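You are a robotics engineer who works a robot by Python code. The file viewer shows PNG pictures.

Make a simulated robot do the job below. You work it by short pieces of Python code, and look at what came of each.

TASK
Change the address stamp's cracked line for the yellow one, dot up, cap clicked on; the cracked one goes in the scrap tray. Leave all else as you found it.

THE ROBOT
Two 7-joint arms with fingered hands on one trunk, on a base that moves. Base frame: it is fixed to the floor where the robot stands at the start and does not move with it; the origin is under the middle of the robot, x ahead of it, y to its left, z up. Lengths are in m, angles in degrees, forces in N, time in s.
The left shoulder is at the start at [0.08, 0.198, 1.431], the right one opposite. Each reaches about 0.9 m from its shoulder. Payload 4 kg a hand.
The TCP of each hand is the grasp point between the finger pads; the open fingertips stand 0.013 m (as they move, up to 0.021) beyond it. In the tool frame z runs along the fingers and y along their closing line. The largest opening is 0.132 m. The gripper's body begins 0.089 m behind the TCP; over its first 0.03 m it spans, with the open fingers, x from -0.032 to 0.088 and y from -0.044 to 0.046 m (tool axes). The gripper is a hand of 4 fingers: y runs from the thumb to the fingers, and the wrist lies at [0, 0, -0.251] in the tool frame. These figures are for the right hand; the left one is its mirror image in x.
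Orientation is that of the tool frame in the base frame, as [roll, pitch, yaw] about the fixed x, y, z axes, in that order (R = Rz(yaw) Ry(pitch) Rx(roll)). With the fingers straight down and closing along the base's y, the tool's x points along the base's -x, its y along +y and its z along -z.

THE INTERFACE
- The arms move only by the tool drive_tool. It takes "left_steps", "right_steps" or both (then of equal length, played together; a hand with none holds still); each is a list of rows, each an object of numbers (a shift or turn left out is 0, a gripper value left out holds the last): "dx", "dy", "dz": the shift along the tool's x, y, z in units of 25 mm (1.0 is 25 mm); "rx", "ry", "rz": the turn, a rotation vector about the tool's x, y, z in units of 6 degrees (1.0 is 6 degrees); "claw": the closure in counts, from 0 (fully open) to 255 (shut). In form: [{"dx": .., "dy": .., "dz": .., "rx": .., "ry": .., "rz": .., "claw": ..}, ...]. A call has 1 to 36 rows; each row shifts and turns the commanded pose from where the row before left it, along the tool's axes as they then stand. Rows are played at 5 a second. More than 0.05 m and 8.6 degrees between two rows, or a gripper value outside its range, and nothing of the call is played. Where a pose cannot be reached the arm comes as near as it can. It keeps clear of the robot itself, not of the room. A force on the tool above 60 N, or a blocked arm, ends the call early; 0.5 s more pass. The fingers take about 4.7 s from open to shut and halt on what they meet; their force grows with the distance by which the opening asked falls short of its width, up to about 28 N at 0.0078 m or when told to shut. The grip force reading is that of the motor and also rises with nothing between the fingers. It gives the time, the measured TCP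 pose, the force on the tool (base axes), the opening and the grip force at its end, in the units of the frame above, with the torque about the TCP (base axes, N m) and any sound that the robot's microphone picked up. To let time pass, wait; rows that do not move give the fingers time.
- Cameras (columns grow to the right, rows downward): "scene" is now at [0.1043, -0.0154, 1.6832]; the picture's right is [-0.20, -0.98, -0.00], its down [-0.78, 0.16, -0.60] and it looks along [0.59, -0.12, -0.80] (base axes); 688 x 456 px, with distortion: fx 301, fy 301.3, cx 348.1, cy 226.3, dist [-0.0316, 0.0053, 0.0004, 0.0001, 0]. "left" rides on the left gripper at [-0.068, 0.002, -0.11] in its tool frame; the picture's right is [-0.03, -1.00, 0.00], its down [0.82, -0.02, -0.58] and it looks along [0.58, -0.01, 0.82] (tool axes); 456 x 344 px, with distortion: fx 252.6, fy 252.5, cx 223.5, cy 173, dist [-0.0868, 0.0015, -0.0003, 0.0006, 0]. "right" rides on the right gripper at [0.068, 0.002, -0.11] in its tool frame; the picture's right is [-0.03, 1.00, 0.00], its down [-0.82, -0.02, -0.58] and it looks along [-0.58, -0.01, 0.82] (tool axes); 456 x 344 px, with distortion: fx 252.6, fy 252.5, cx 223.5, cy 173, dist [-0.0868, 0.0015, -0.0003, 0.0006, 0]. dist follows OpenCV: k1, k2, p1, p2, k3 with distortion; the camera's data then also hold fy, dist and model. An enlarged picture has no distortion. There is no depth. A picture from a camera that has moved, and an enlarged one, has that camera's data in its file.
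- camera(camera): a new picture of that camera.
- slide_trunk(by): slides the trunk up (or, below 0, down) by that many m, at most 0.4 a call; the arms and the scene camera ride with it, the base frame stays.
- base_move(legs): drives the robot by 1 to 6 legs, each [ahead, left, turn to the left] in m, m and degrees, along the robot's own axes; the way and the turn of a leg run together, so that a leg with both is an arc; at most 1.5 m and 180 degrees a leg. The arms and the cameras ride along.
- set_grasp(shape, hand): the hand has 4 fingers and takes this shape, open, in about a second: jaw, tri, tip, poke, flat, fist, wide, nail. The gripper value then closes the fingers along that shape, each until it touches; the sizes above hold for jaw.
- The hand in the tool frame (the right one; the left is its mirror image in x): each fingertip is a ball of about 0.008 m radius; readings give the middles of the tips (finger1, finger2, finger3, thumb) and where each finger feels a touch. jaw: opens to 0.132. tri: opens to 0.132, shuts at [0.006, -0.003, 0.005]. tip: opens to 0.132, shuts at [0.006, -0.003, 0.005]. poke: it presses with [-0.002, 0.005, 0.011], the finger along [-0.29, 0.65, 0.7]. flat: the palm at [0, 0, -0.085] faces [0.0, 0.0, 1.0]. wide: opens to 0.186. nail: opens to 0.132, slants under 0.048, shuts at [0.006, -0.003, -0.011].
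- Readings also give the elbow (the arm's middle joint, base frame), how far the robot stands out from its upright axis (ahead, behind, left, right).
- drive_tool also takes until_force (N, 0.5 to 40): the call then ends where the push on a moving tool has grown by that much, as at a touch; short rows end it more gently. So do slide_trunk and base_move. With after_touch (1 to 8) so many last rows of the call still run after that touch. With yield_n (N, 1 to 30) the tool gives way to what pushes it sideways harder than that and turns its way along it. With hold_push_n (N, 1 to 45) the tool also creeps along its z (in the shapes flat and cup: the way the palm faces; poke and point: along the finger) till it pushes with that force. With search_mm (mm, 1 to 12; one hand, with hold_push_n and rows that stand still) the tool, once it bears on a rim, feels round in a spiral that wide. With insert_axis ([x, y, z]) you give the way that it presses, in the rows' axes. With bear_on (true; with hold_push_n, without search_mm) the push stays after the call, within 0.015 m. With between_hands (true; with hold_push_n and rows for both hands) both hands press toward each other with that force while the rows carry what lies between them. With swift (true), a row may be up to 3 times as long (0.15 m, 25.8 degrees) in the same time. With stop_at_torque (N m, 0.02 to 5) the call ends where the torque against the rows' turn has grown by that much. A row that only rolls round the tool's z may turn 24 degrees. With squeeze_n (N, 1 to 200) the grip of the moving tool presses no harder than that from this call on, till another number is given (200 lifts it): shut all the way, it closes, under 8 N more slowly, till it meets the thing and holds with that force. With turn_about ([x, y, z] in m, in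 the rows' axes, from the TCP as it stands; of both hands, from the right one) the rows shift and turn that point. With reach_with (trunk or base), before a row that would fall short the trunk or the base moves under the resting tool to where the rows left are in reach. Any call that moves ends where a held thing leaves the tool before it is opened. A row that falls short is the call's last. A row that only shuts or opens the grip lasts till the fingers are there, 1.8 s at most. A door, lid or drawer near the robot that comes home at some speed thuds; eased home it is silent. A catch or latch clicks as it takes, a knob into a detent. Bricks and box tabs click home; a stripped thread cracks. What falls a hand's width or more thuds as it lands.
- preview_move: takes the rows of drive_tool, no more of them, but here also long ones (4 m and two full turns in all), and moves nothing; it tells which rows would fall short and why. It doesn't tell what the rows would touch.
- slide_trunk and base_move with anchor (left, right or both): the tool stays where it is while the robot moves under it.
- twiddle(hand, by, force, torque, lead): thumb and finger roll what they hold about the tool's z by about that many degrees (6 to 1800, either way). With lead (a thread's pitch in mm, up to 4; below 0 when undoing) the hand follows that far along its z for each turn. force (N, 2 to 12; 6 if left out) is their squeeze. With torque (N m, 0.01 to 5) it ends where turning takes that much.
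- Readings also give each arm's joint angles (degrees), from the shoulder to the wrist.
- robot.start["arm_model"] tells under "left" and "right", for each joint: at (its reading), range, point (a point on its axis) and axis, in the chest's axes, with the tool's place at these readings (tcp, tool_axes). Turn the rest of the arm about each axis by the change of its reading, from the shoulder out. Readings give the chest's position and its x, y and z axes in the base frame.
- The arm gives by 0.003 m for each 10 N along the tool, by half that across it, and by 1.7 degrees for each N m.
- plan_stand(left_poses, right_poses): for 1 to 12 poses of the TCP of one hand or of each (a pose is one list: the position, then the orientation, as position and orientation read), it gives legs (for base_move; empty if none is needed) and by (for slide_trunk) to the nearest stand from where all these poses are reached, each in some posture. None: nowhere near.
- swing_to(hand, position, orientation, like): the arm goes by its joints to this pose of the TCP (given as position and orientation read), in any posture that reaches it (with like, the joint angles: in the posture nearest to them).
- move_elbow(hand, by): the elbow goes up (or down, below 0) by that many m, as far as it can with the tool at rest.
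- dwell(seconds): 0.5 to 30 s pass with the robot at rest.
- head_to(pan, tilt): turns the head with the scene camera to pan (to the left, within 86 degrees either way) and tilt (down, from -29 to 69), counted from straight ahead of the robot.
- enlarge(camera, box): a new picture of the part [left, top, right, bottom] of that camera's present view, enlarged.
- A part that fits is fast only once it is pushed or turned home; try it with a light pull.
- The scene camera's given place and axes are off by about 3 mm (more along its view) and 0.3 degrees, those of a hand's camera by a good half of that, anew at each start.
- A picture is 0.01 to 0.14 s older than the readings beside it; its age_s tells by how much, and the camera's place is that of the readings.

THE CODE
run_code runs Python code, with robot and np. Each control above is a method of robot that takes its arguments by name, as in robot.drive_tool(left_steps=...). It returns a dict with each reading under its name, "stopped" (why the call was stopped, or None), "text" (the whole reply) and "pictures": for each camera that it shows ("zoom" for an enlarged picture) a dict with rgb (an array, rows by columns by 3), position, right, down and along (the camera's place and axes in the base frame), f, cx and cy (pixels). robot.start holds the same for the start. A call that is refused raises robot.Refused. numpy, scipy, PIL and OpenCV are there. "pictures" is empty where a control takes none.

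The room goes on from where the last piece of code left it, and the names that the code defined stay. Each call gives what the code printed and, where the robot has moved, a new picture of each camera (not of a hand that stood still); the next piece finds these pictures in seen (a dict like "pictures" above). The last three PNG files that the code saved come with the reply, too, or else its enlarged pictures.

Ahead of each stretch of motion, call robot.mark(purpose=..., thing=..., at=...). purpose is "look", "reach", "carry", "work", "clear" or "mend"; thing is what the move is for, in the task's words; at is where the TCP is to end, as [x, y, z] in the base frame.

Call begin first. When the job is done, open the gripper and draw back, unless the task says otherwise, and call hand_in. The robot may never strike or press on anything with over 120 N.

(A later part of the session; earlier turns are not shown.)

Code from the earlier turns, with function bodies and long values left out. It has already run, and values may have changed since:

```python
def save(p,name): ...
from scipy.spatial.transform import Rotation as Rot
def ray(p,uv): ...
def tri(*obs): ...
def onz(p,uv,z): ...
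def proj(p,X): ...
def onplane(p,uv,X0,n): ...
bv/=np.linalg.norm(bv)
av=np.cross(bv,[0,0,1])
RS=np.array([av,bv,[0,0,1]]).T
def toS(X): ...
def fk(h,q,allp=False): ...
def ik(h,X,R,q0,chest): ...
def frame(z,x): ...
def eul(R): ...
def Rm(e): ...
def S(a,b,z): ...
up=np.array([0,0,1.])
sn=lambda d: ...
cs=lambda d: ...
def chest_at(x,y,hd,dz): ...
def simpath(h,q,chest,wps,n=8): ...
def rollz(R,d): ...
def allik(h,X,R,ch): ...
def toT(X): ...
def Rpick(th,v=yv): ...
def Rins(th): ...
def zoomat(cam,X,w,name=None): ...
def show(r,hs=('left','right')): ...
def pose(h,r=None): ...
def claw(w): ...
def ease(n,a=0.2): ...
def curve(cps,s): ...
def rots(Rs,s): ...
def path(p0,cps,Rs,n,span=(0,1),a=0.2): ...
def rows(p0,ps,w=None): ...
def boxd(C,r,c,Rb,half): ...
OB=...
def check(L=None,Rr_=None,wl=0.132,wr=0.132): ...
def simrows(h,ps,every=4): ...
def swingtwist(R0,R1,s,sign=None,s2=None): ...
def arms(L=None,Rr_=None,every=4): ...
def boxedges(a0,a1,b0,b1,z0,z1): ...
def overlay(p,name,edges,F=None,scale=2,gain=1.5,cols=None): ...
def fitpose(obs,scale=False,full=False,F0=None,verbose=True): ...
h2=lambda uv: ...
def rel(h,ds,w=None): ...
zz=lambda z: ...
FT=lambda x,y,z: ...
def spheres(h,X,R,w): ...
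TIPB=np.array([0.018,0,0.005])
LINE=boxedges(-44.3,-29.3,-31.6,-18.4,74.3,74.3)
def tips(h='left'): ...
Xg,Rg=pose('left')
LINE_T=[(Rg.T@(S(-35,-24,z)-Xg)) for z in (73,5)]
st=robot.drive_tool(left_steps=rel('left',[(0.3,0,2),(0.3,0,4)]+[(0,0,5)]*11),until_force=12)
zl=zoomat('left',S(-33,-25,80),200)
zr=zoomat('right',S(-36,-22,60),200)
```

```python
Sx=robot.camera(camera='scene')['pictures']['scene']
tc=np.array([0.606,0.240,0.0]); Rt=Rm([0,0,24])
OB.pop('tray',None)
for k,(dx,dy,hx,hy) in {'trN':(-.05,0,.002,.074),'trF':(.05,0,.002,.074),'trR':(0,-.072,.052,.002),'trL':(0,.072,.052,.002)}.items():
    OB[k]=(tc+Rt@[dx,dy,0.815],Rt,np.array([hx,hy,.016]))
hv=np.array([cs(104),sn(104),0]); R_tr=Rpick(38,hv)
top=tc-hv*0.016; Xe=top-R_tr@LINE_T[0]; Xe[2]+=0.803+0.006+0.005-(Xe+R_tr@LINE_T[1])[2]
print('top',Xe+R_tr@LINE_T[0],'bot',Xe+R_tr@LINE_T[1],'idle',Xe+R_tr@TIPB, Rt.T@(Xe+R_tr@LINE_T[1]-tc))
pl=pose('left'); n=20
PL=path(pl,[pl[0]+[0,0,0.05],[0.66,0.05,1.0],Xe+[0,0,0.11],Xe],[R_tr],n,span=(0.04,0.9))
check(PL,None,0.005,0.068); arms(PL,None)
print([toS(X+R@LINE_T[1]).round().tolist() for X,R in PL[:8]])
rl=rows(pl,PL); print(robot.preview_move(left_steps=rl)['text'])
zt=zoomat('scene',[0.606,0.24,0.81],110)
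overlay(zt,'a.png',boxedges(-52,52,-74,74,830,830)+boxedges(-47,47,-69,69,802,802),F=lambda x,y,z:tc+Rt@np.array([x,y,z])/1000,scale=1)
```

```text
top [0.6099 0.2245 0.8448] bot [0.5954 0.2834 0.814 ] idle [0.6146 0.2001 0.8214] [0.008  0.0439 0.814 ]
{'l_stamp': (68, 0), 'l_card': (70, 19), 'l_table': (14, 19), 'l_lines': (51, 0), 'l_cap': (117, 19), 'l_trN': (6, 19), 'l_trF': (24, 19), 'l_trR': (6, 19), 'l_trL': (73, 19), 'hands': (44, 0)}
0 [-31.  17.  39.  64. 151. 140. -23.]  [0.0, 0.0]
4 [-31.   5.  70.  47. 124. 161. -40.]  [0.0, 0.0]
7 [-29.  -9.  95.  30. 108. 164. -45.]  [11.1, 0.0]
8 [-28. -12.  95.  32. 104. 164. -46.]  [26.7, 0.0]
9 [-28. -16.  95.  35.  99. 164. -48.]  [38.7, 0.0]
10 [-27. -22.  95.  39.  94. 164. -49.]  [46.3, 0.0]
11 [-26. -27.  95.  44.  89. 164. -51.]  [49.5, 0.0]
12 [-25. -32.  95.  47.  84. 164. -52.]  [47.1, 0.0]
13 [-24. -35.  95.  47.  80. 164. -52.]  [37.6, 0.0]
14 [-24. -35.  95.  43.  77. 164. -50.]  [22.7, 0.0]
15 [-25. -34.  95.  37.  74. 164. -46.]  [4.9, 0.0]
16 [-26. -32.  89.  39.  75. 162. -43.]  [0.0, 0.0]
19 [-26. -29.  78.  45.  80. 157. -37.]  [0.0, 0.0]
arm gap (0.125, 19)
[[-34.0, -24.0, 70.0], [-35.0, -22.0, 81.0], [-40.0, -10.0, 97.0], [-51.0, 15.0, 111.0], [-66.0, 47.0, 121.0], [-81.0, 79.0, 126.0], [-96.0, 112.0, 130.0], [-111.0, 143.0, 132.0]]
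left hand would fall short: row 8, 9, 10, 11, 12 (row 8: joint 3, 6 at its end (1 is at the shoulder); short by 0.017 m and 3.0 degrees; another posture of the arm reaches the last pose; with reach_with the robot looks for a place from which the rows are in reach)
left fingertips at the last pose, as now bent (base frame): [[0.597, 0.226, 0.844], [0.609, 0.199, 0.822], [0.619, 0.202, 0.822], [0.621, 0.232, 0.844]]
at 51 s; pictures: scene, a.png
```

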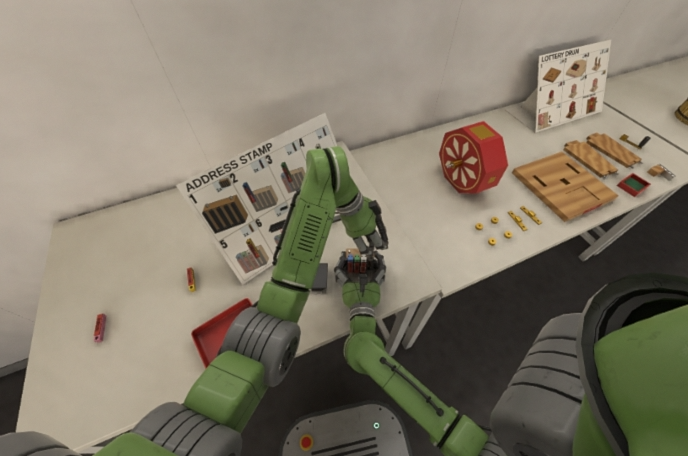

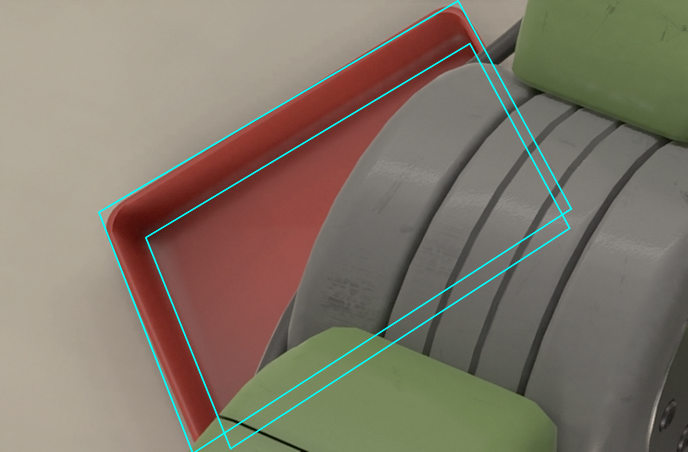

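```python
hv=np.array([cs(102),sn(102),0]); R_tr=Rpick(38,hv)
top=tc-hv*0.012+Rt[:,0]*0.006; Xe=top-R_tr@LINE_T[0]; Xe[2]+=0.803+0.006+0.005-(Xe+R_tr@LINE_T[1])[2]
print(Rt.T@(Xe+R_tr@LINE_T[1]-tc))
Rmid=frame([0.28,0.05,-1],[0,-1,0])
PL=path(pl,[pl[0]+[0,0,0.04],[0.68,0.0,0.965],Xe+[0,0,0.075],Xe],[Rmid,R_tr],n,span=(0.06,0.95))
check(PL,None,0.005,0.068); arms(PL,None)
print([toS(X+R@LINE_T[1]).round().tolist() for X,R in PL])
rl=rows(pl,PL); pv=robot.preview_move(left_steps=rl)['text']; print(pv)
```

```text
[0.0163 0.0475 0.814 ]
{'l_stamp': (67, 0), 'l_card': (66, 19), 'l_table': (14, 19), 'l_lines': (51, 0), 'l_cap': (113, 10), 'l_trN': (11, 19), 'l_trF': (20, 19), 'l_trR': (10, 19), 'l_trL': (69, 19), 'hands': (43, 5)}
0 [-31.  17.  39.  64. 151. 140. -23.]  [0.0, 0.0]
4 [-31.   2.  59.  65. 129. 154. -34.]  [0.0, 0.0]
8 [-33. -23.  74.  75. 107. 152. -36.]  [0.0, 0.0]
12 [-29. -37.  91.  60.  89. 159. -44.]  [0.0, 0.0]
16 [-25. -33.  86.  45.  78. 158. -42.]  [0.0, 0.0]
19 [-25. -30.  77.  46.  81. 155. -38.]  [0.0, 0.0]
arm gap (0.127, 19)
[[-34.0, -24.0, 69.0], [-35.0, -22.0, 79.0], [-39.0, -10.0, 92.0], [-46.0, 16.0, 100.0], [-55.0, 47.0, 101.0], [-64.0, 78.0, 100.0], [-74.0, 108.0, 99.0], [-85.0, 138.0, 98.0], [-97.0, 168.0, 96.0], [-111.0, 196.0, 94.0], [-129.0, 224.0, 91.0], [-146.0, 251.0, 89.0], [-163.0, 277.0, 86.0], [-180.0, 302.0, 80.0], [-195.0, 325.0, 72.0], [-208.0, 344.0, 58.0], [-217.0, 355.0, 43.0], [-221.0, 359.0, 28.0], [-221.0, 360.0, 18.0], [-221.0, 360.0, 14.0]]
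every row is in reach
left fingertips at the last pose, as now bent (base frame): [[0.601, 0.232, 0.844], [0.612, 0.205, 0.822], [0.623, 0.207, 0.822], [0.625, 0.238, 0.844]]
at 51 s; pictures: scene
```

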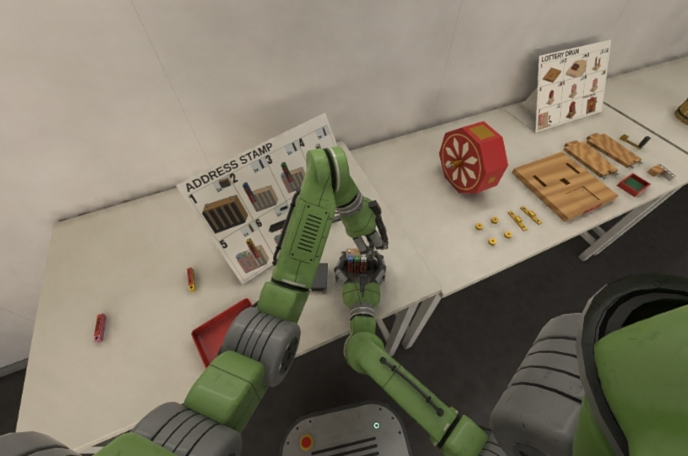

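```python
Xe=Xe-[0,0,0.004]
PL=path(pl,[pl[0]+[0,0,0.008],pl[0]+[0,0,0.032],[0.68,0.0,0.965],Xe+[0,0,0.08],Xe],[Rmid,R_tr],n,span=(0.06,0.95))
print([toS(X+R@LINE_T[1]).round().tolist() for X,R in PL[:5]])
rl=rows(pl,PL); pv=robot.preview_move(left_steps=rl)['text']; print(pv)
if pv.startswith('every'):
    robot.mark(purpose='carry',thing='cracked line to the scrap tray',at=list(map(float,Xe)))
    st=robot.drive_tool(left_steps=rl); show(st,('left',))
```

```text
[[-34.0, -24.0, 69.0], [-34.0, -24.0, 80.0], [-37.0, -15.0, 92.0], [-44.0, 12.0, 96.0], [-54.0, 44.0, 97.0]]
every row is in reach
left fingertips at the last pose, as now bent (base frame): [[0.601, 0.232, 0.84], [0.612, 0.205, 0.818], [0.623, 0.207, 0.818], [0.626, 0.238, 0.84]]
t 55.8 stopped None
left S [-193.4  292.2   33.5] [0.6159, 0.2182, 0.833] [-179.8, 37.9, -77.8] F [0.1, 0.4, -0.4] T [0.01, 0.01, 0.02] w 0.0077 g 13.9 q [-24.8, -28.8, 74.7, 48.2, 82.0, 153.8, -36.8]
   left_fingertips: [[-0.0178, 0.0109, 0.0049], [0.0179, 0.0059, 0.0036], [0.0187, -0.0054, 0.0046], [-0.0179, -0.0146, 0.005]]
   left_touch: [[-0.0185, 0.0067, 0.0049], -, -, [-0.0183, -0.0093, 0.0057]]
   right_touch: [[0.018, 0.0369, 0.0042], [-0.0187, 0.0364, 0.0042], [-0.0169, -0.037, 0.0054], [0.018, -0.0372, 0.0052]]
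   left joints allow a turn about the tool's z of: [150.0, -220.0]
at 56 s; pictures: scene, left
```

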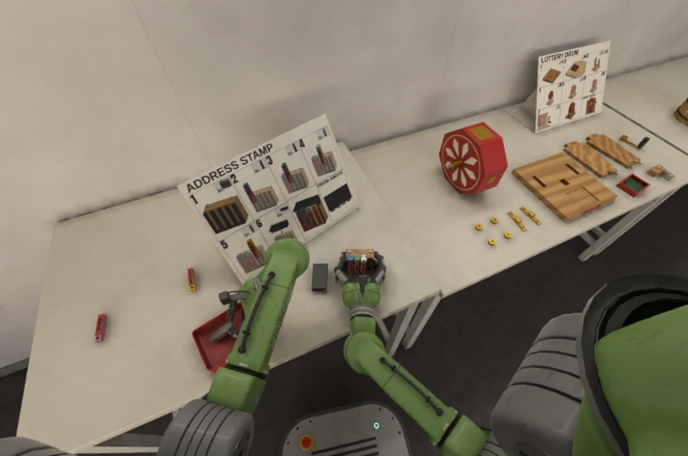

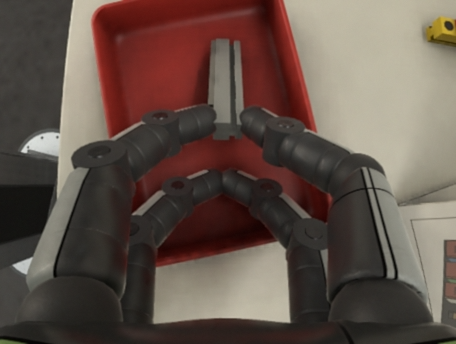

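```python
robot.mark(purpose='clear',thing='cracked line in the scrap tray',at=list(map(float,pose('left')[0]-[0,0,0.002])))
st=robot.drive_tool(left_steps=rel('left',[(0,0,-2),(0,0,0)],0.027)); show(st,('left',))
zs5=zoomat('scene',S(-25,-22,60),28); overlay(zs5,'a.png',[],gain=2)
zr5=zoomat('right',S(-32,-20,58),100); overlay(zr5,'b.png',[],gain=2)
zy2=zoomat('scene',[0.775,0.348,0.81],48); overlay(zy2,'c.png',[])
```

```text
t 56.7 stopped None
left S [-194.4  293.7   31.5] [0.6152, 0.2199, 0.831] [-179.8, 37.9, -77.8] F [-0.4, 0.1, 1.4] T [0.0, 0.0, 0.03] w 0.0157 g 0.0 q [-24.8, -28.6, 74.1, 48.6, 82.3, 153.4, -36.4]
   left_fingertips: [[-0.0175, 0.0142, 0.0047], [0.0178, 0.0091, 0.0032], [0.0175, -0.0081, 0.0041], [-0.0185, -0.0187, 0.0045]]
   right_touch: [[0.0171, 0.0366, 0.0048], [-0.0176, 0.0366, 0.0051], [-0.0178, -0.0374, 0.0052], [0.0177, -0.0367, 0.0046]]
   left joints allow a turn about the tool's z of: [150.0, -220.0]
at 57 s; pictures: scene, left, a.png, b.png, c.png
```

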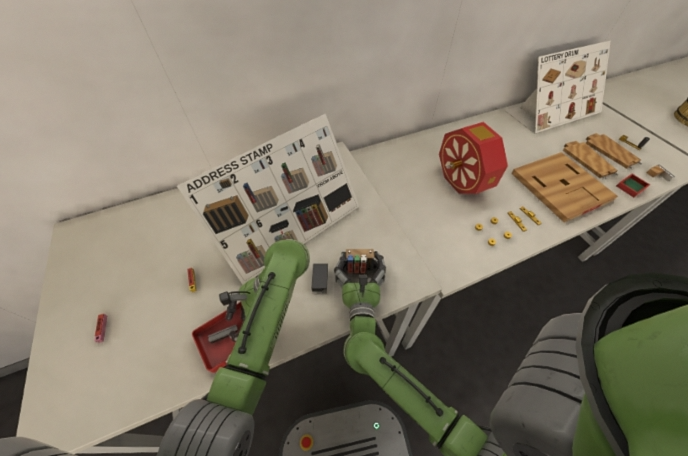

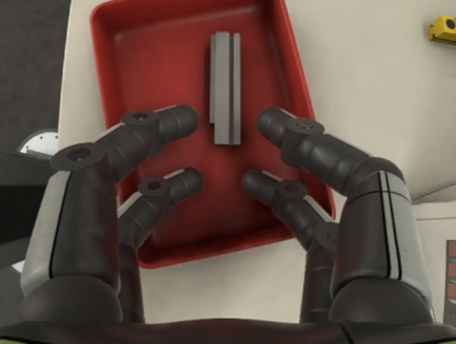

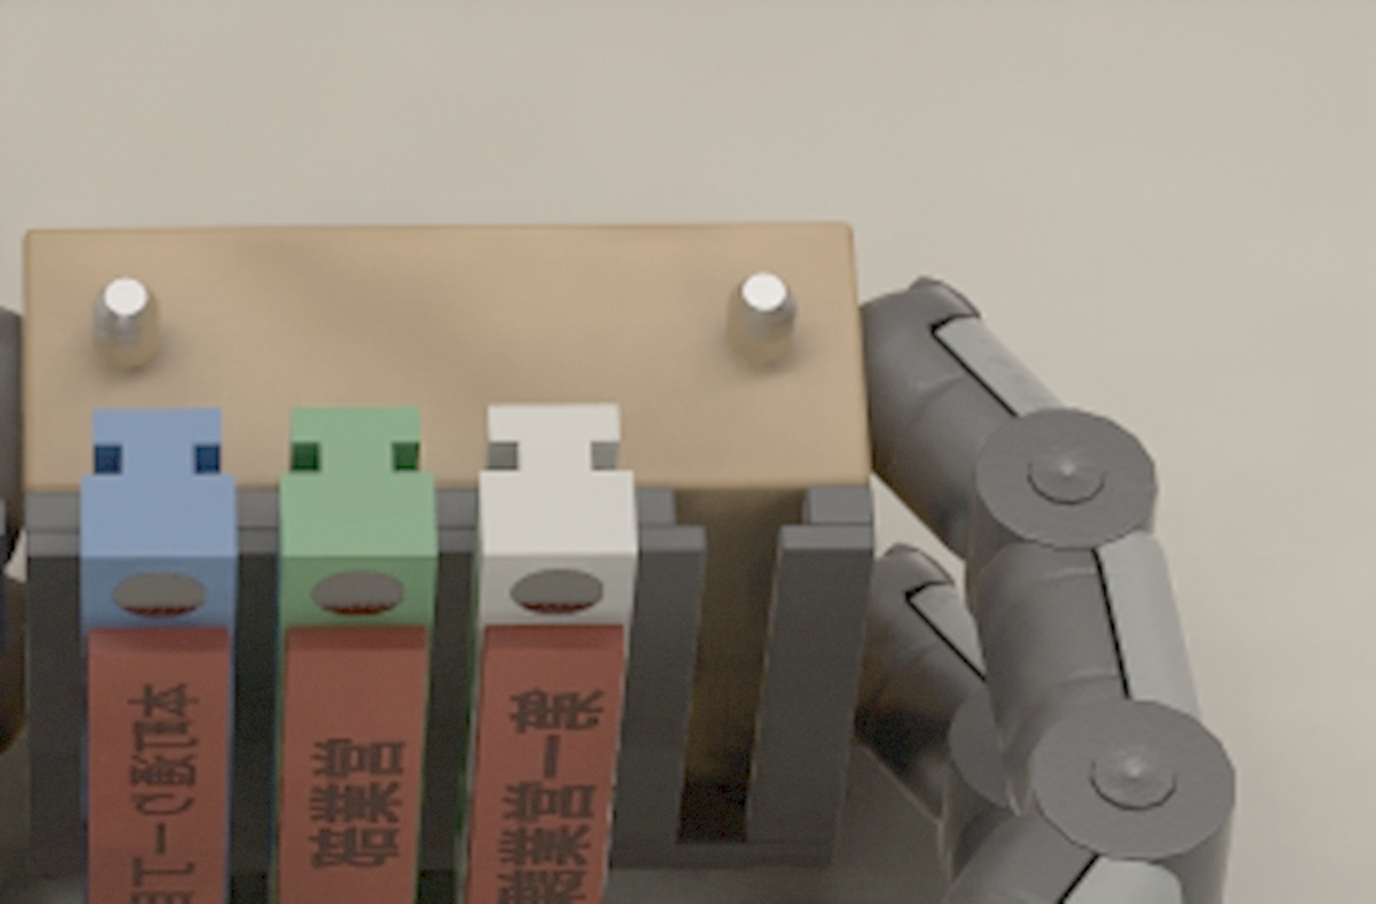

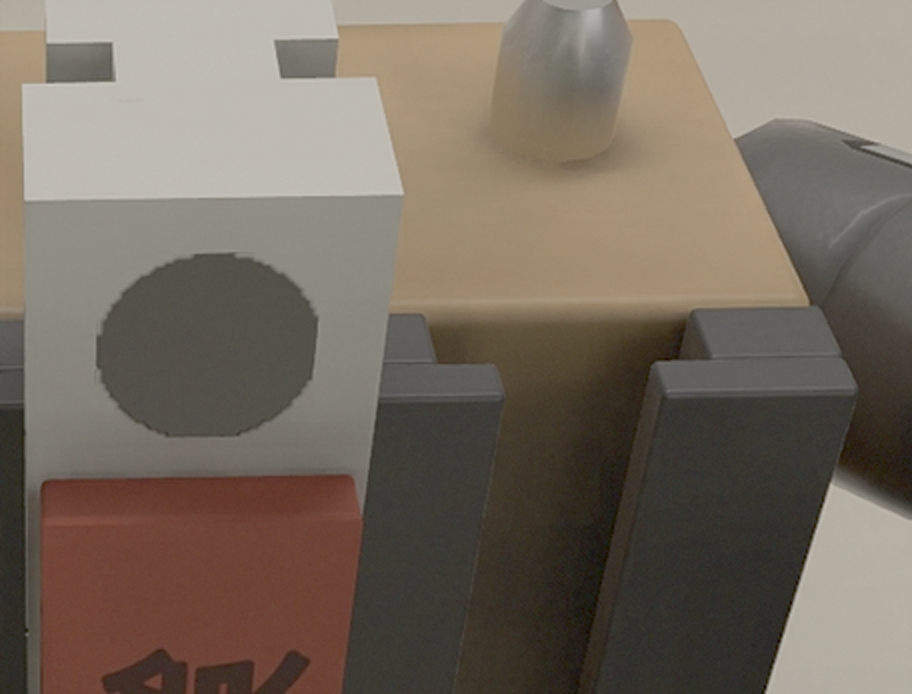

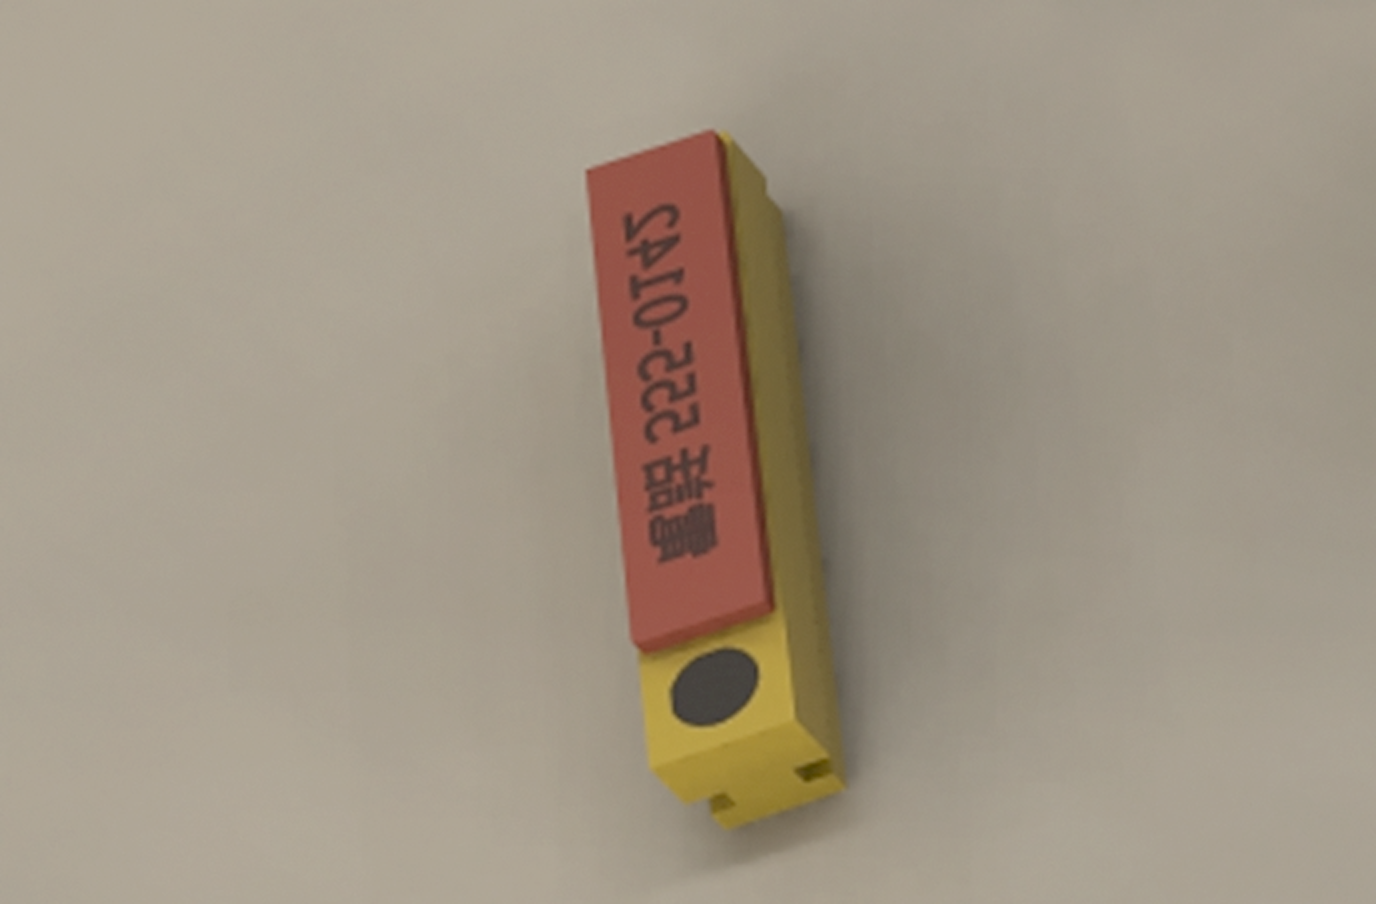

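```python
for k,uv in [('woodBR',(680,20)),('woodFR',(808,302)),('slotBL',(425,314)),('slotML',(436,362)),('lipBL',(497,364)),('lipFL',(504,401)),('lipBR',(651,362)),('lipFR',(661,397)),('slotMR',(708,357)),('slotBR',(690,310)),('railFR',(858,392)),('railBR',(821,307))]:
    print(k,toS(onz(zr5,h2(uv),zz(58.3))).round(2))
for k,uv in [('Wfl',(24,200)),('Wfr',(403,194)),('Wbl',(22,85)),('Wbr',(377,77)),('Wnl',(113,43)),('Wnr',(275,41)),('Wtl',(45,43)),('Wtr',(338,39))]:
    print(k,toS(onz(zr5,h2(uv),zz(74))).round(2))
c=[onz(zy2,h2(uv),zz(17.3)) for uv in [(585,170),(714,129),(768,598),(632,640)]]; print(np.array(c))
d=c[0]+c[1]-c[2]-c[3]; print(np.linalg.norm(d)/2,np.degrees(np.arctan2(d[1],d[0]))); yv=d/np.linalg.norm(d)
e=[onz(zy2,h2(uv),zz(14.8)) for uv in [(649,770),(796,723),(715,686)]]; print(np.array(e))
print('scene bias at stamp',toS(onz(zs5,h2((24,230)),zz(58.3))),toS(onz(zs5,h2((851,222)),zz(58.3))))
zl=zoomat('left',e[2],76); overlay(zl,'a.png',[]); print([proj(zl,x)*2 for x in e])
```

```text
woodBR [ -1.15 -36.68  58.3 ]
woodFR [-28.43 -36.47  58.3 ]
slotBL [-28.77 -19.06  58.3 ]
slotML [-32.54 -19.01  58.3 ]
lipBL [-32.79 -21.66  58.3 ]
lipFL [-35.55 -21.51  58.3 ]
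lipBR [-32.87 -28.42  58.3 ]
lipFR [-35.49 -28.3   58.3 ]
slotMR [-32.58 -30.99  58.3 ]
slotBR [-28.88 -31.03  58.3 ]
railFR [-35.41 -36.8   58.3 ]
railBR [-28.85 -36.94  58.3 ]
Wfl [-44.69  -0.75  74.  ]
Wfr [-44.83 -14.19  74.  ]
Wbl [-36.35  -0.8   74.  ]
Wbr [-36.32 -14.34  74.  ]
Wnl [-33.15  -4.42  74.  ]
Wnr [-33.28 -10.74  74.  ]
Wtl [-33.03  -1.75  74.  ]
Wtr [-33.22 -13.21  74.  ]
[[0.8055 0.3608 0.8168]
 [0.8077 0.349  0.8168]
 [0.7549 0.3387 0.8168]
 [0.753  0.3507 0.8168]]
0.05366045042378758 10.969447209109104
[[0.7404 0.3488 0.8143]
 [0.7426 0.3359 0.8143]
 [0.748  0.3437 0.8143]]
scene bias at stamp [ 0.1572 35.9054 58.3   ] [  0.3549 -37.3073  58.3   ]
[array([678.2696, 251.2646]), array([675.1015, 428.0537]), array([767.6425, 342.946 ])]
at 57 s; pictures: a.png
```

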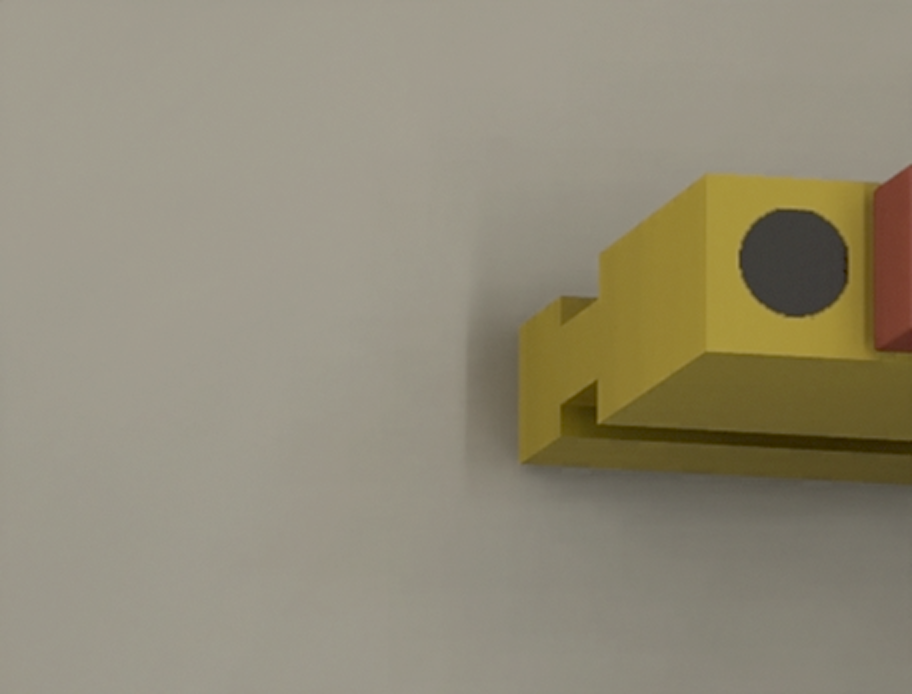

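```python
Y1=tri((zy2,h2((649,770))),(zl,h2((707,174)))); Y2=tri((zy2,h2((796,723))),(zl,h2((707,352)))); print(Y1,Y2)
Ytop=(onz(zl,h2((707,174)),zz(14.8))+onz(zl,h2((707,352)),zz(14.8)))/2; print(Ytop)
def Rside(yaw,tilt): return frame((av*cs(yaw)+bv*sn(yaw))*cs(tilt)-up*sn(tilt),up)
pr=pose('right'); n=20; s=ease(n)
c0=np.r_[toS(pr[0]),0]
K=curve([c0,[-45,0,36,3],[-66,-8,42,25],[-48,-30,42,65],[-26,-42,38,88],[-24.3,-4.3,32,90]],s)
dR=pr[1]@Rside(0,10).T
PR=[(S(*k[:3]),Rot.from_rotvec(Rot.from_matrix(dR).as_rotvec()*(1-u)).as_matrix()@Rside(k[3],10+3*min(1,3*u))) for k,u in zip(K,s)]
wr=[0.098]*14+[0.092,0.086,0.08,0.075,0.07,0.065]
check(None,PR,0.027,wr); arms(None,PR)
for (X,R),w in zip(PR,wr): print(round(1000*min(boxd(*spheres('right',X,R,w),*OB[k]) for k in ('stamp','lines'))),end=' ')
rr=rows(pr,PR,wr); pv=robot.preview_move(right_steps=rr)['text']; print(pv)
Sx=robot.camera(camera='scene')['pictures']['scene']; print([onz(Sx,uv,0.805) for uv in [(480,226),(492,241),(465,192)]])
```

```text
(array([0.7337, 0.3442, 0.8246]), np.float64(0.0009426654302639961)) (array([0.7353, 0.3313, 0.8254]), np.float64(0.0010561162608387872))
[0.7426 0.3485 0.8143]
{'r_stamp': (5, 10), 'r_card': (100, 0), 'r_table': (4, 0), 'r_lines': (10, 19), 'r_cap': (9, 0), 'r_trN': (173, 0), 'r_trF': (209, 2), 'r_trR': (173, 0), 'r_trL': (283, 0), 'hands': (107, 0)}
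0  [-33. -26.  11.  95.  81.  51. -10.] [0.0, 0.0]
4  [-31. -33.  11. 102.  86.  39. -10.] [0.0, 0.0]
8  [ 18. -44.  30.  93.  96. -52.  11.] [0.0, 0.0]
12  [  32.  -18.   32.   70.  113. -110.   28.] [0.0, 0.0]
16  [  27.    1.   27.   51.  119. -127.   31.] [0.0, 0.0]
19  [  25.    2.   26.   51.  119. -126.   30.] [0.0, 0.0]
arm gap (0.125, 0)
11 11 11 11 12 12 12 11 9 7 5 5 9 15 18 18 16 14 12 9 Traceback (most recent call last):
  File "code41", line 13, in <module>
    rr=rows(pr,PR,wr); pv=robot.preview_move(right_steps=rr)['text']; print(pv)
  File "code16", line 30, in rows
    assert np.linalg.norm(d)<2 and np.linalg.norm(rv)*6<8.6,(i,d,rv*6)
           ^^^^^^^^^^^^^^^^^^^^^^^^^^^^^^^^^^^^^^^^^^^^^^^^
AssertionError: (7, array([ 0.016 ,  0.1433, -0.1112]), array([ 8.8162, -0.1978, -1.9982]))
at 57 s; pictures: none, as the robot has not moved
```

```python
n=24; s=ease(n)
K=curve([c0,[-48,0,38,3],[-70,-10,45,25],[-50,-36,45,65],[-26,-45,39,88],[-24.3,-4.3,32,90]],s)
PR=[(S(*k[:3]),Rot.from_rotvec(Rot.from_matrix(dR).as_rotvec()*(1-u)).as_matrix()@Rside(k[3],10+3*min(1,3*u))) for k,u in zip(K,s)]
wr=[0.098]*17+[0.092,0.086,0.08,0.075,0.07,0.065,0.06]
check(None,PR,0.027,wr); arms(None,PR,2)
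for (X,R),w in zip(PR,wr): print(round(1000*min(boxd(*spheres('right',X,R,w),*OB[k]) for k in ('stamp','lines'))),end=' ')
rr=rows(pr,PR,wr); pv=robot.preview_move(right_steps=rr); print(pv['text']); print([k for k in pv])
```

```text
{'r_stamp': (7, 23), 'r_card': (100, 0), 'r_table': (4, 0), 'r_lines': (7, 23), 'r_cap': (9, 0), 'r_trN': (173, 0), 'r_trF': (209, 3), 'r_trR': (173, 0), 'r_trL': (282, 0), 'hands': (107, 1)}
0  [-33. -25.  11.  95.  81.  51. -10.] [0.0, 0.0]
2  [-34. -27.  11.  97.  82.  50. -10.] [0.0, 0.0]
4  [-34. -31.  11. 100.  84.  46. -11.] [0.0, 0.0]
6  [-27. -37.  12. 105.  89.  30. -10.] [0.0, 0.0]
8  [ -4. -48.  27.  99.  90. -12.   3.] [0.0, 0.0]
10  [ 21. -43.  29.  94.  97. -57.  13.] [0.0, 0.0]
12  [ 30. -33.  31.  85. 104. -86.  22.] [0.0, 0.0]
14  [  33.  -21.   31.   74.  111. -107.   28.] [0.0, 0.0]
16  [  32.   -8.   29.   61.  118. -123.   33.] [0.0, 0.0]
18  [  29.   -0.   27.   54.  120. -128.   32.] [0.0, 0.0]
20  [  26.    2.   25.   52.  119. -127.   31.] [0.0, 0.0]
22  [  25.    2.   25.   52.  119. -126.   30.] [0.0, 0.0]
23  [  25.    2.   25.   52.  119. -126.   30.] [0.0, 0.0]
arm gap (0.125, 0)
11 11 11 11 12 12 13 13 14 13 13 12 10 8 9 12 17 18 17 16 14 12 9 7 right hand would fall short: row 10, 11, 12, 13, 14, 15, 16, 17, 18, 19, 20 (row 10: the arm would meet the robot's body; short by 0.003 m and 4.0 degrees; another posture of the arm reaches the last pose; with reach_with the robot looks for a place from which the rows are in reach)
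right fingertips at the last pose, as now bent (base frame): [[0.767, -0.106, 0.849], [0.765, -0.114, 0.814], [0.684, -0.098, 0.814], [0.686, -0.09, 0.849]]
['stopped', 'text', 'right hand would fall short', 'right fingertips at the last pose, as now bent (base frame)', 'pictures']
at 57 s; pictures: scene
```

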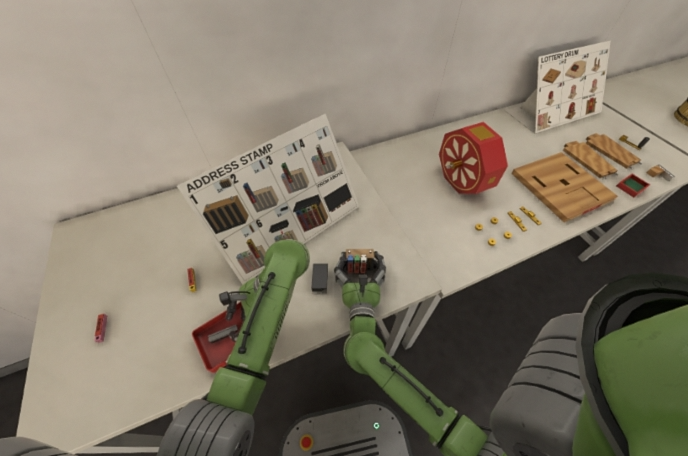

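```python
def mk(tm,zm,n=26,back=-70):
    s=ease(n); c1=np.r_[c0,10]
    K=curve([c1,[-48,0,38,3,10],[back,-10,zm,25,tm],[-50,-36,zm,65,tm],[-26,-45,40,88,13],[-24.3,-4.3,32,90,13]],s)
    return [(S(*k[:3]),Rot.from_rotvec(Rot.from_matrix(dR).as_rotvec()*(1-u)).as_matrix()@Rside(k[3],k[4])) for k,u in zip(K,s)]
print(st['right_elbow'],st['chest position'])
for tm,zm in [(-5,90),(0,70),(5,55),(9,48),(15,45),(17,45),(19,45),(22,45),(26,45),(30,45)]:
    PR=mk(tm,zm)
    print(tm,zm,robot.preview_move(right_steps=rows(pr,PR))['text'].split('\n')[0][:230])
```

```text
[0.2425, -0.2184, 0.9606] [0.2311, 0.0244, 1.283]
-5 90 right hand would fall short: row 12, 13, 14, 15, 16, 17, 18, 19, 20, 21, 22, 23, 24 (row 12: the arm would meet the robot's body; short by 0.006 m and 8.0 degrees; another posture of the arm reaches the last pose; with reach_with 
0 70 right hand would fall short: row 11, 12, 13, 14, 15, 16, 17, 18, 19, 20, 21, 22 (row 11: the arm would meet the robot's body; short by 0.004 m and 5.0 degrees; another posture of the arm reaches the last pose; with reach_with the 
5 55 right hand would fall short: row 10, 11, 12, 13, 14, 15, 16, 17, 18, 20, 21, 22, 23, 24 (row 10: the arm can't take that pose from this posture; short by 0.005 m and 6.0 degrees; another posture of the arm reaches the last pose; w
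9 48 right hand would fall short: row 10, 11, 12, 13, 14, 15, 16, 17, 18, 19, 20, 21, 22 (row 10: the arm can't take that pose from this posture; short by 0.004 m and 6.0 degrees; another posture of the arm reaches the last pose; with 
15 45 right hand would fall short: row 11, 12, 13, 14, 15, 16, 17, 18, 19, 20, 21, 22 (row 11: the arm would meet the robot's body; short by 0.003 m and 5.0 degrees; another posture of the arm reaches the last pose; with reach_with the 
17 45 right hand would fall short: row 12, 13, 14, 15, 16, 17, 18, 19, 20, 21, 22 (row 12: the arm would meet the robot's body; short by 0.005 m and 7.0 degrees; another posture of the arm reaches the last pose; with reach_with the robo
19 45 right hand would fall short: row 11, 12, 13, 14, 15, 16, 17, 18, 19, 20, 21, 22 (row 11: the arm would meet the robot's body; short by 0.003 m and 5.0 degrees; another posture of the arm reaches the last pose; with reach_with the 
22 45 right hand would fall short: row 10, 11, 12, 13, 14, 15, 16, 17, 18, 19, 20, 21, 22 (row 10: joint 2 at its end (1 is at the shoulder); short by 0.004 m and 6.0 degrees; another posture of the arm reaches the last pose; with reach
26 45 right hand would fall short: row 10, 11, 12, 13, 14, 15, 16, 17, 18, 19, 20, 21, 23 (row 10: joint 2 at its end (1 is at the shoulder); short by 0.004 m and 6.0 degrees; another posture of the arm reaches the last pose; with reach
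30 45 right hand would fall short: row 10, 11, 12, 13, 14, 15, 16, 17, 18, 19, 20, 21, 23 (row 10: joint 2, 5 at its end (1 is at the shoulder); short by 0.004 m and 6.0 degrees; another posture of the arm reaches the last pose; with re
at 57 s; pictures: scene
```

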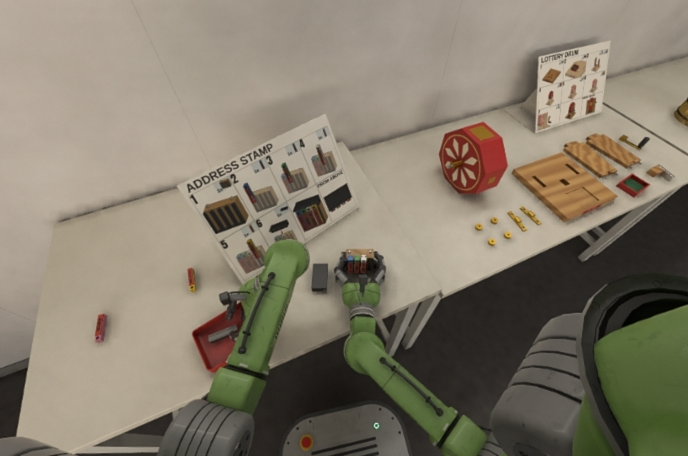

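```python
def mk2(tm,am,n=30):
    s=ease(n); c1=np.r_[c0,10]
    K=curve([c1,[-20,0,100,0,10],[am,0,122,20,tm],[am,-10,122,60,tm],[-24,-15,110,90,13],[-24.3,-4.3,32,90,13]]*np.array([1,1,1,2,1]),s)/np.array([1,1,1,2,1])
    return [(S(*k[:3]),Rot.from_rotvec(Rot.from_matrix(dR).as_rotvec()*(1-u)).as_matrix()@Rside(k[3],k[4])) for k,u in zip(K,s)]
for am in (-20,20):
  for tm in (-10,-5,0,4,8,12,16,20):
    PR=mk2(tm,am)
    print(am,tm,robot.preview_move(right_steps=rows(pr,PR))['text'].split('\n')[0][:200])
```

```text
-20 -10 right hand would fall short: row 14, 15, 16, 17, 18, 19, 20, 21, 22, 23, 24 (row 14: the arm would meet the robot's body; short by 0.001 m and 7.0 degrees; another posture of the arm reaches the last 
-20 -5 right hand would fall short: row 14, 15, 16, 17, 18, 19, 20, 21, 22, 23, 24 (row 14: the arm would meet the robot's body; short by 0.001 m and 7.0 degrees; another posture of the arm reaches the last 
-20 0 right hand would fall short: row 14, 15, 16, 17, 18, 19, 20, 21, 22, 23, 24, 25 (row 14: the arm would meet the robot's body; short by 0.001 m and 7.0 degrees; another posture of the arm reaches the l
-20 4 right hand would fall short: row 14, 15, 16, 17, 18, 19, 20, 21, 22, 23, 24, 25 (row 14: the arm would meet the robot's body; short by 0.001 m and 6.0 degrees; another posture of the arm reaches the l
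-20 8 right hand would fall short: row 14, 15, 16, 17, 18, 19, 20, 21, 22, 23, 24, 25, 26 (row 14: the arm would meet the robot's body; short by 0.001 m and 6.0 degrees; another posture of the arm reaches t
-20 12 right hand would fall short: row 12, 13, 14, 15, 16, 17, 18, 19, 20, 21, 22, 23, 24 (row 12: joint 2, 5 at its end (1 is at the shoulder); short by 0.003 m and 5.0 degrees; another posture of the arm 
-20 16 right hand would fall short: row 12, 13, 14, 15, 16, 17, 18, 19, 20, 21, 22, 23, 25 (row 12: joint 2, 5 at its end (1 is at the shoulder); short by 0.003 m and 6.0 degrees; another posture of the arm 
-20 20 right hand would fall short: row 12, 13, 14, 15, 16, 17, 18, 19, 20, 21, 22, 23, 25 (row 12: joint 5 at its end (1 is at the shoulder); short by 0.003 m and 6.0 degrees; another posture of the arm rea
20 -10 every row is in reach
20 -5 every row is in reach
20 0 every row is in reach
20 4 every row is in reach
20 8 every row is in reach
20 12 right hand would fall short: row 12, 13, 14, 15, 16, 17, 18, 19, 20, 21, 22 (row 12: joint 5 at its end (1 is at the shoulder); short by 0.005 m and 6.0 degrees; another posture of the arm reaches the
20 16 right hand would fall short: row 12, 13, 14, 15, 16, 17, 18, 19, 20, 21, 22, 23, 25 (row 12: joint 2, 5 at its end (1 is at the shoulder); short by 0.005 m and 6.0 degrees; another posture of the arm 
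20 20 right hand would fall short: row 12, 13, 14, 15, 16, 17, 18, 19, 20, 21, 22, 23, 25 (row 12: joint 2, 5 at its end (1 is at the shoulder); short by 0.006 m and 7.0 degrees; another posture of the arm
at 57 s; pictures: scene
```

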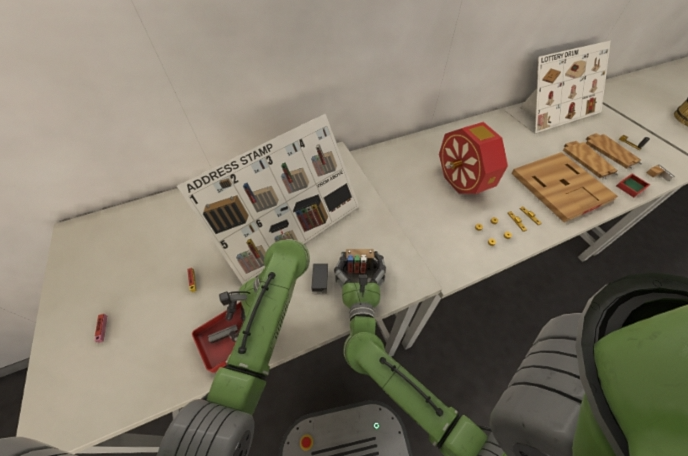

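```python
n=24; s=ease(n); W5=np.array([1,1,1,2,1])
K=curve([np.r_[c0,10],[-20,0,105,0,10],[25,0,126,20,0],[25,-10,126,60,0],[-24.3,-10,108,90,12]]*W5,s)/W5
PR=[(S(*k[:3]),Rot.from_rotvec(Rot.from_matrix(dR).as_rotvec()*(1-u)).as_matrix()@Rside(k[3],k[4])) for k,u in zip(K,s)]
wr=[0.092]*17+[0.062]*7
check(None,PR,0.027,0.092)
print([round(1000*min(boxd(*spheres('right',X,R,w),*OB[k]) for k in ('stamp','lines'))) for (X,R),w in zip(PR,wr)])
rr=rows(pr,PR,wr); pv=robot.preview_move(right_steps=rr)['text']; print(pv)
if pv.startswith('every'):
    robot.mark(purpose='reach',thing='address stamp, to steady it by its right end',at=list(map(float,S(-24.3,-4.3,32))))
    st=robot.drive_tool(right_steps=[{'claw':claw(0.092)}]+rr); show(st,('right',))
```

```text
{'r_stamp': (8, 0), 'r_card': (101, 0), 'r_table': (5, 0), 'r_lines': (16, 18), 'r_cap': (12, 0), 'r_trN': (172, 0), 'r_trF': (211, 0), 'r_trR': (172, 0), 'r_trL': (282, 0), 'hands': (85, 7)}
[8, 8, 8, 8, 8, 10, 18, 25, 24, 22, 21, 21, 22, 22, 23, 21, 20, 17, 15, 12, 11, 12, 13, 14]
every row is in reach
right fingertips at the last pose, as now bent (base frame): [[0.766, -0.111, 0.925], [0.764, -0.119, 0.89], [0.683, -0.103, 0.89], [0.684, -0.096, 0.925]]
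t 63.7 stopped None
right S [-24.5 -10.8 109.1] [0.7239, -0.1114, 0.9086] [180.0, -78.2, 79.0] F [-0.9, 0.5, -0.3] T [0.02, 0.02, 0.0] w 0.062 g 0.0 q [26.3, -6.4, 38.2, 59.1, 126.7, -132.5, 46.3]
   right_fingertips: [[0.0179, 0.0387, 0.0058], [-0.0181, 0.0377, 0.0051], [-0.0177, -0.0381, 0.005], [0.0181, -0.0387, 0.0057]]
   right joints allow a turn about the tool's z of: [150.0, -220.0]
at 64 s; pictures: scene, right
```

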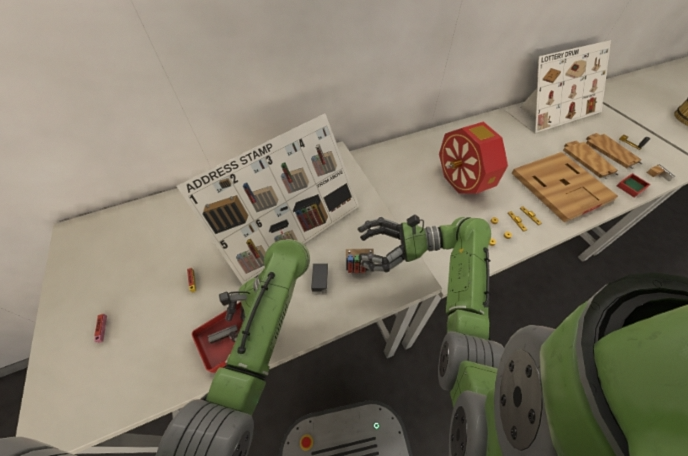

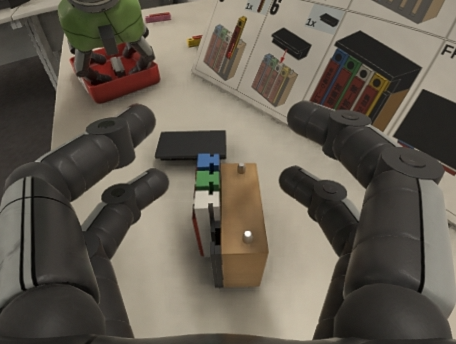

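```python
WOOD=boxedges(-27.3,0,-37,37,0,58.3); RAIL=boxedges(-34.1,-27.3,-37,37,0,58.3)
zr=zoomat('right',S(-22,-10,45),200); overlay(zr,'a.png',WOOD+RAIL)
X,R=pose('right'); W=X-R[:,2]*.251
z5=zoomat('scene',W,130); u=proj(z5,W); print(W,u,z5['f']/((W-z5['position'])@z5['along'])/1000,'px/mm',st['right_elbow']); save(z5,'b.png')
```

```text
[ 0.677  -0.3526  0.9599] [345.5632 229.4166] 2.2198924535301034 px/mm [0.3996, -0.2145, 0.9912]
at 64 s; pictures: a.png, b.png
```

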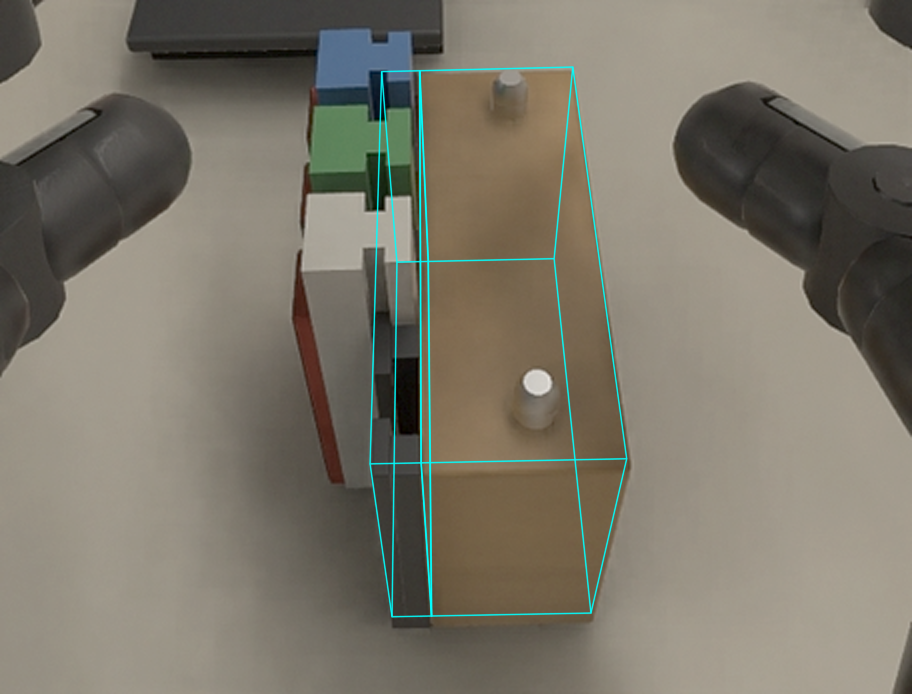

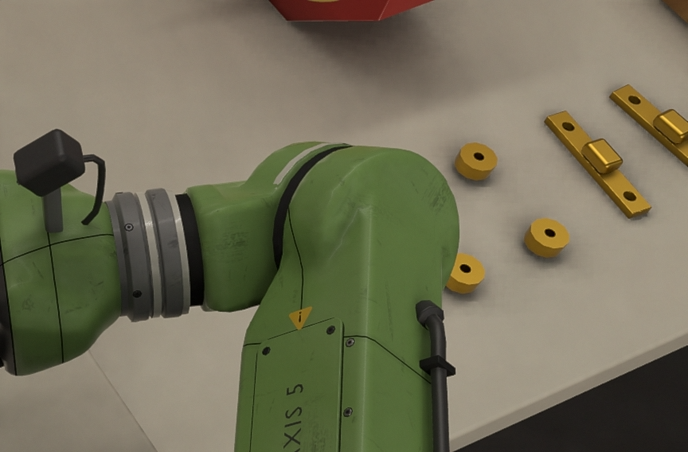

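```python
pr=pose('right')
PR=path(pr,[S(-23,-5,70),S(-23,-5,32)],[Rside(90,13)],8); PR+=[PR[-1]]
wr=[0.062]*5+[0.056,0.053,0.05,0.027]
check(None,PR,0.027,[max(w,.046) for w in wr])
rr=rows(pr,PR,wr); pv=robot.preview_move(right_steps=rr)['text']; print(pv)
if pv.startswith('every'):
    st=robot.drive_tool(right_steps=rr); show(st,('right',)); tips('right')
    zr=zoomat('right',S(-22,-10,50),260); overlay(zr,'a.png',WOOD+RAIL)
```

```text
{'r_stamp': (1, 8), 'r_card': (121, 6), 'r_table': (5, 7), 'r_lines': (-1, 8), 'r_cap': (81, 7), 'r_trN': (257, 6), 'r_trF': (276, 6), 'r_trR': (257, 6), 'r_trL': (400, 4), 'hands': (132, 0)}
every row is in reach
right fingertips at the last pose, as now bent (base frame): [[0.765, -0.106, 0.848], [0.763, -0.113, 0.813], [0.688, -0.099, 0.813], [0.689, -0.09, 0.848]]
t 66.4 stopped None
right S [-23.7  -5.5  31.7] [0.7257, -0.1063, 0.8312] [-179.1, -77.0, 77.9] F [0.2, 0.3, 0.0] T [-0.02, 0.0, 0.0] w 0.0407 g 28.3 q [25.4, 1.0, 27.4, 50.3, 118.8, -126.2, 30.2]
   right_fingertips: [[0.0173, 0.027, 0.0038], [-0.0184, 0.0271, 0.0045], [-0.0177, -0.0273, 0.0043], [0.0178, -0.027, 0.0035]]
   right_touch: [[0.0184, 0.0227, 0.0045], [-0.0188, 0.0227, 0.0046], [-0.0184, -0.0218, 0.0047], [0.0185, -0.0217, 0.0039]]
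   right joints allow a turn about the tool's z of: [160.0, -200.0]
tips [[3.4, 2.0, 47.6], [3.3, -5.3, 12.7], [-51.1, -5.1, 13.6], [-50.6, 2.1, 48.4]]
at 66 s; pictures: scene, right, a.png
```

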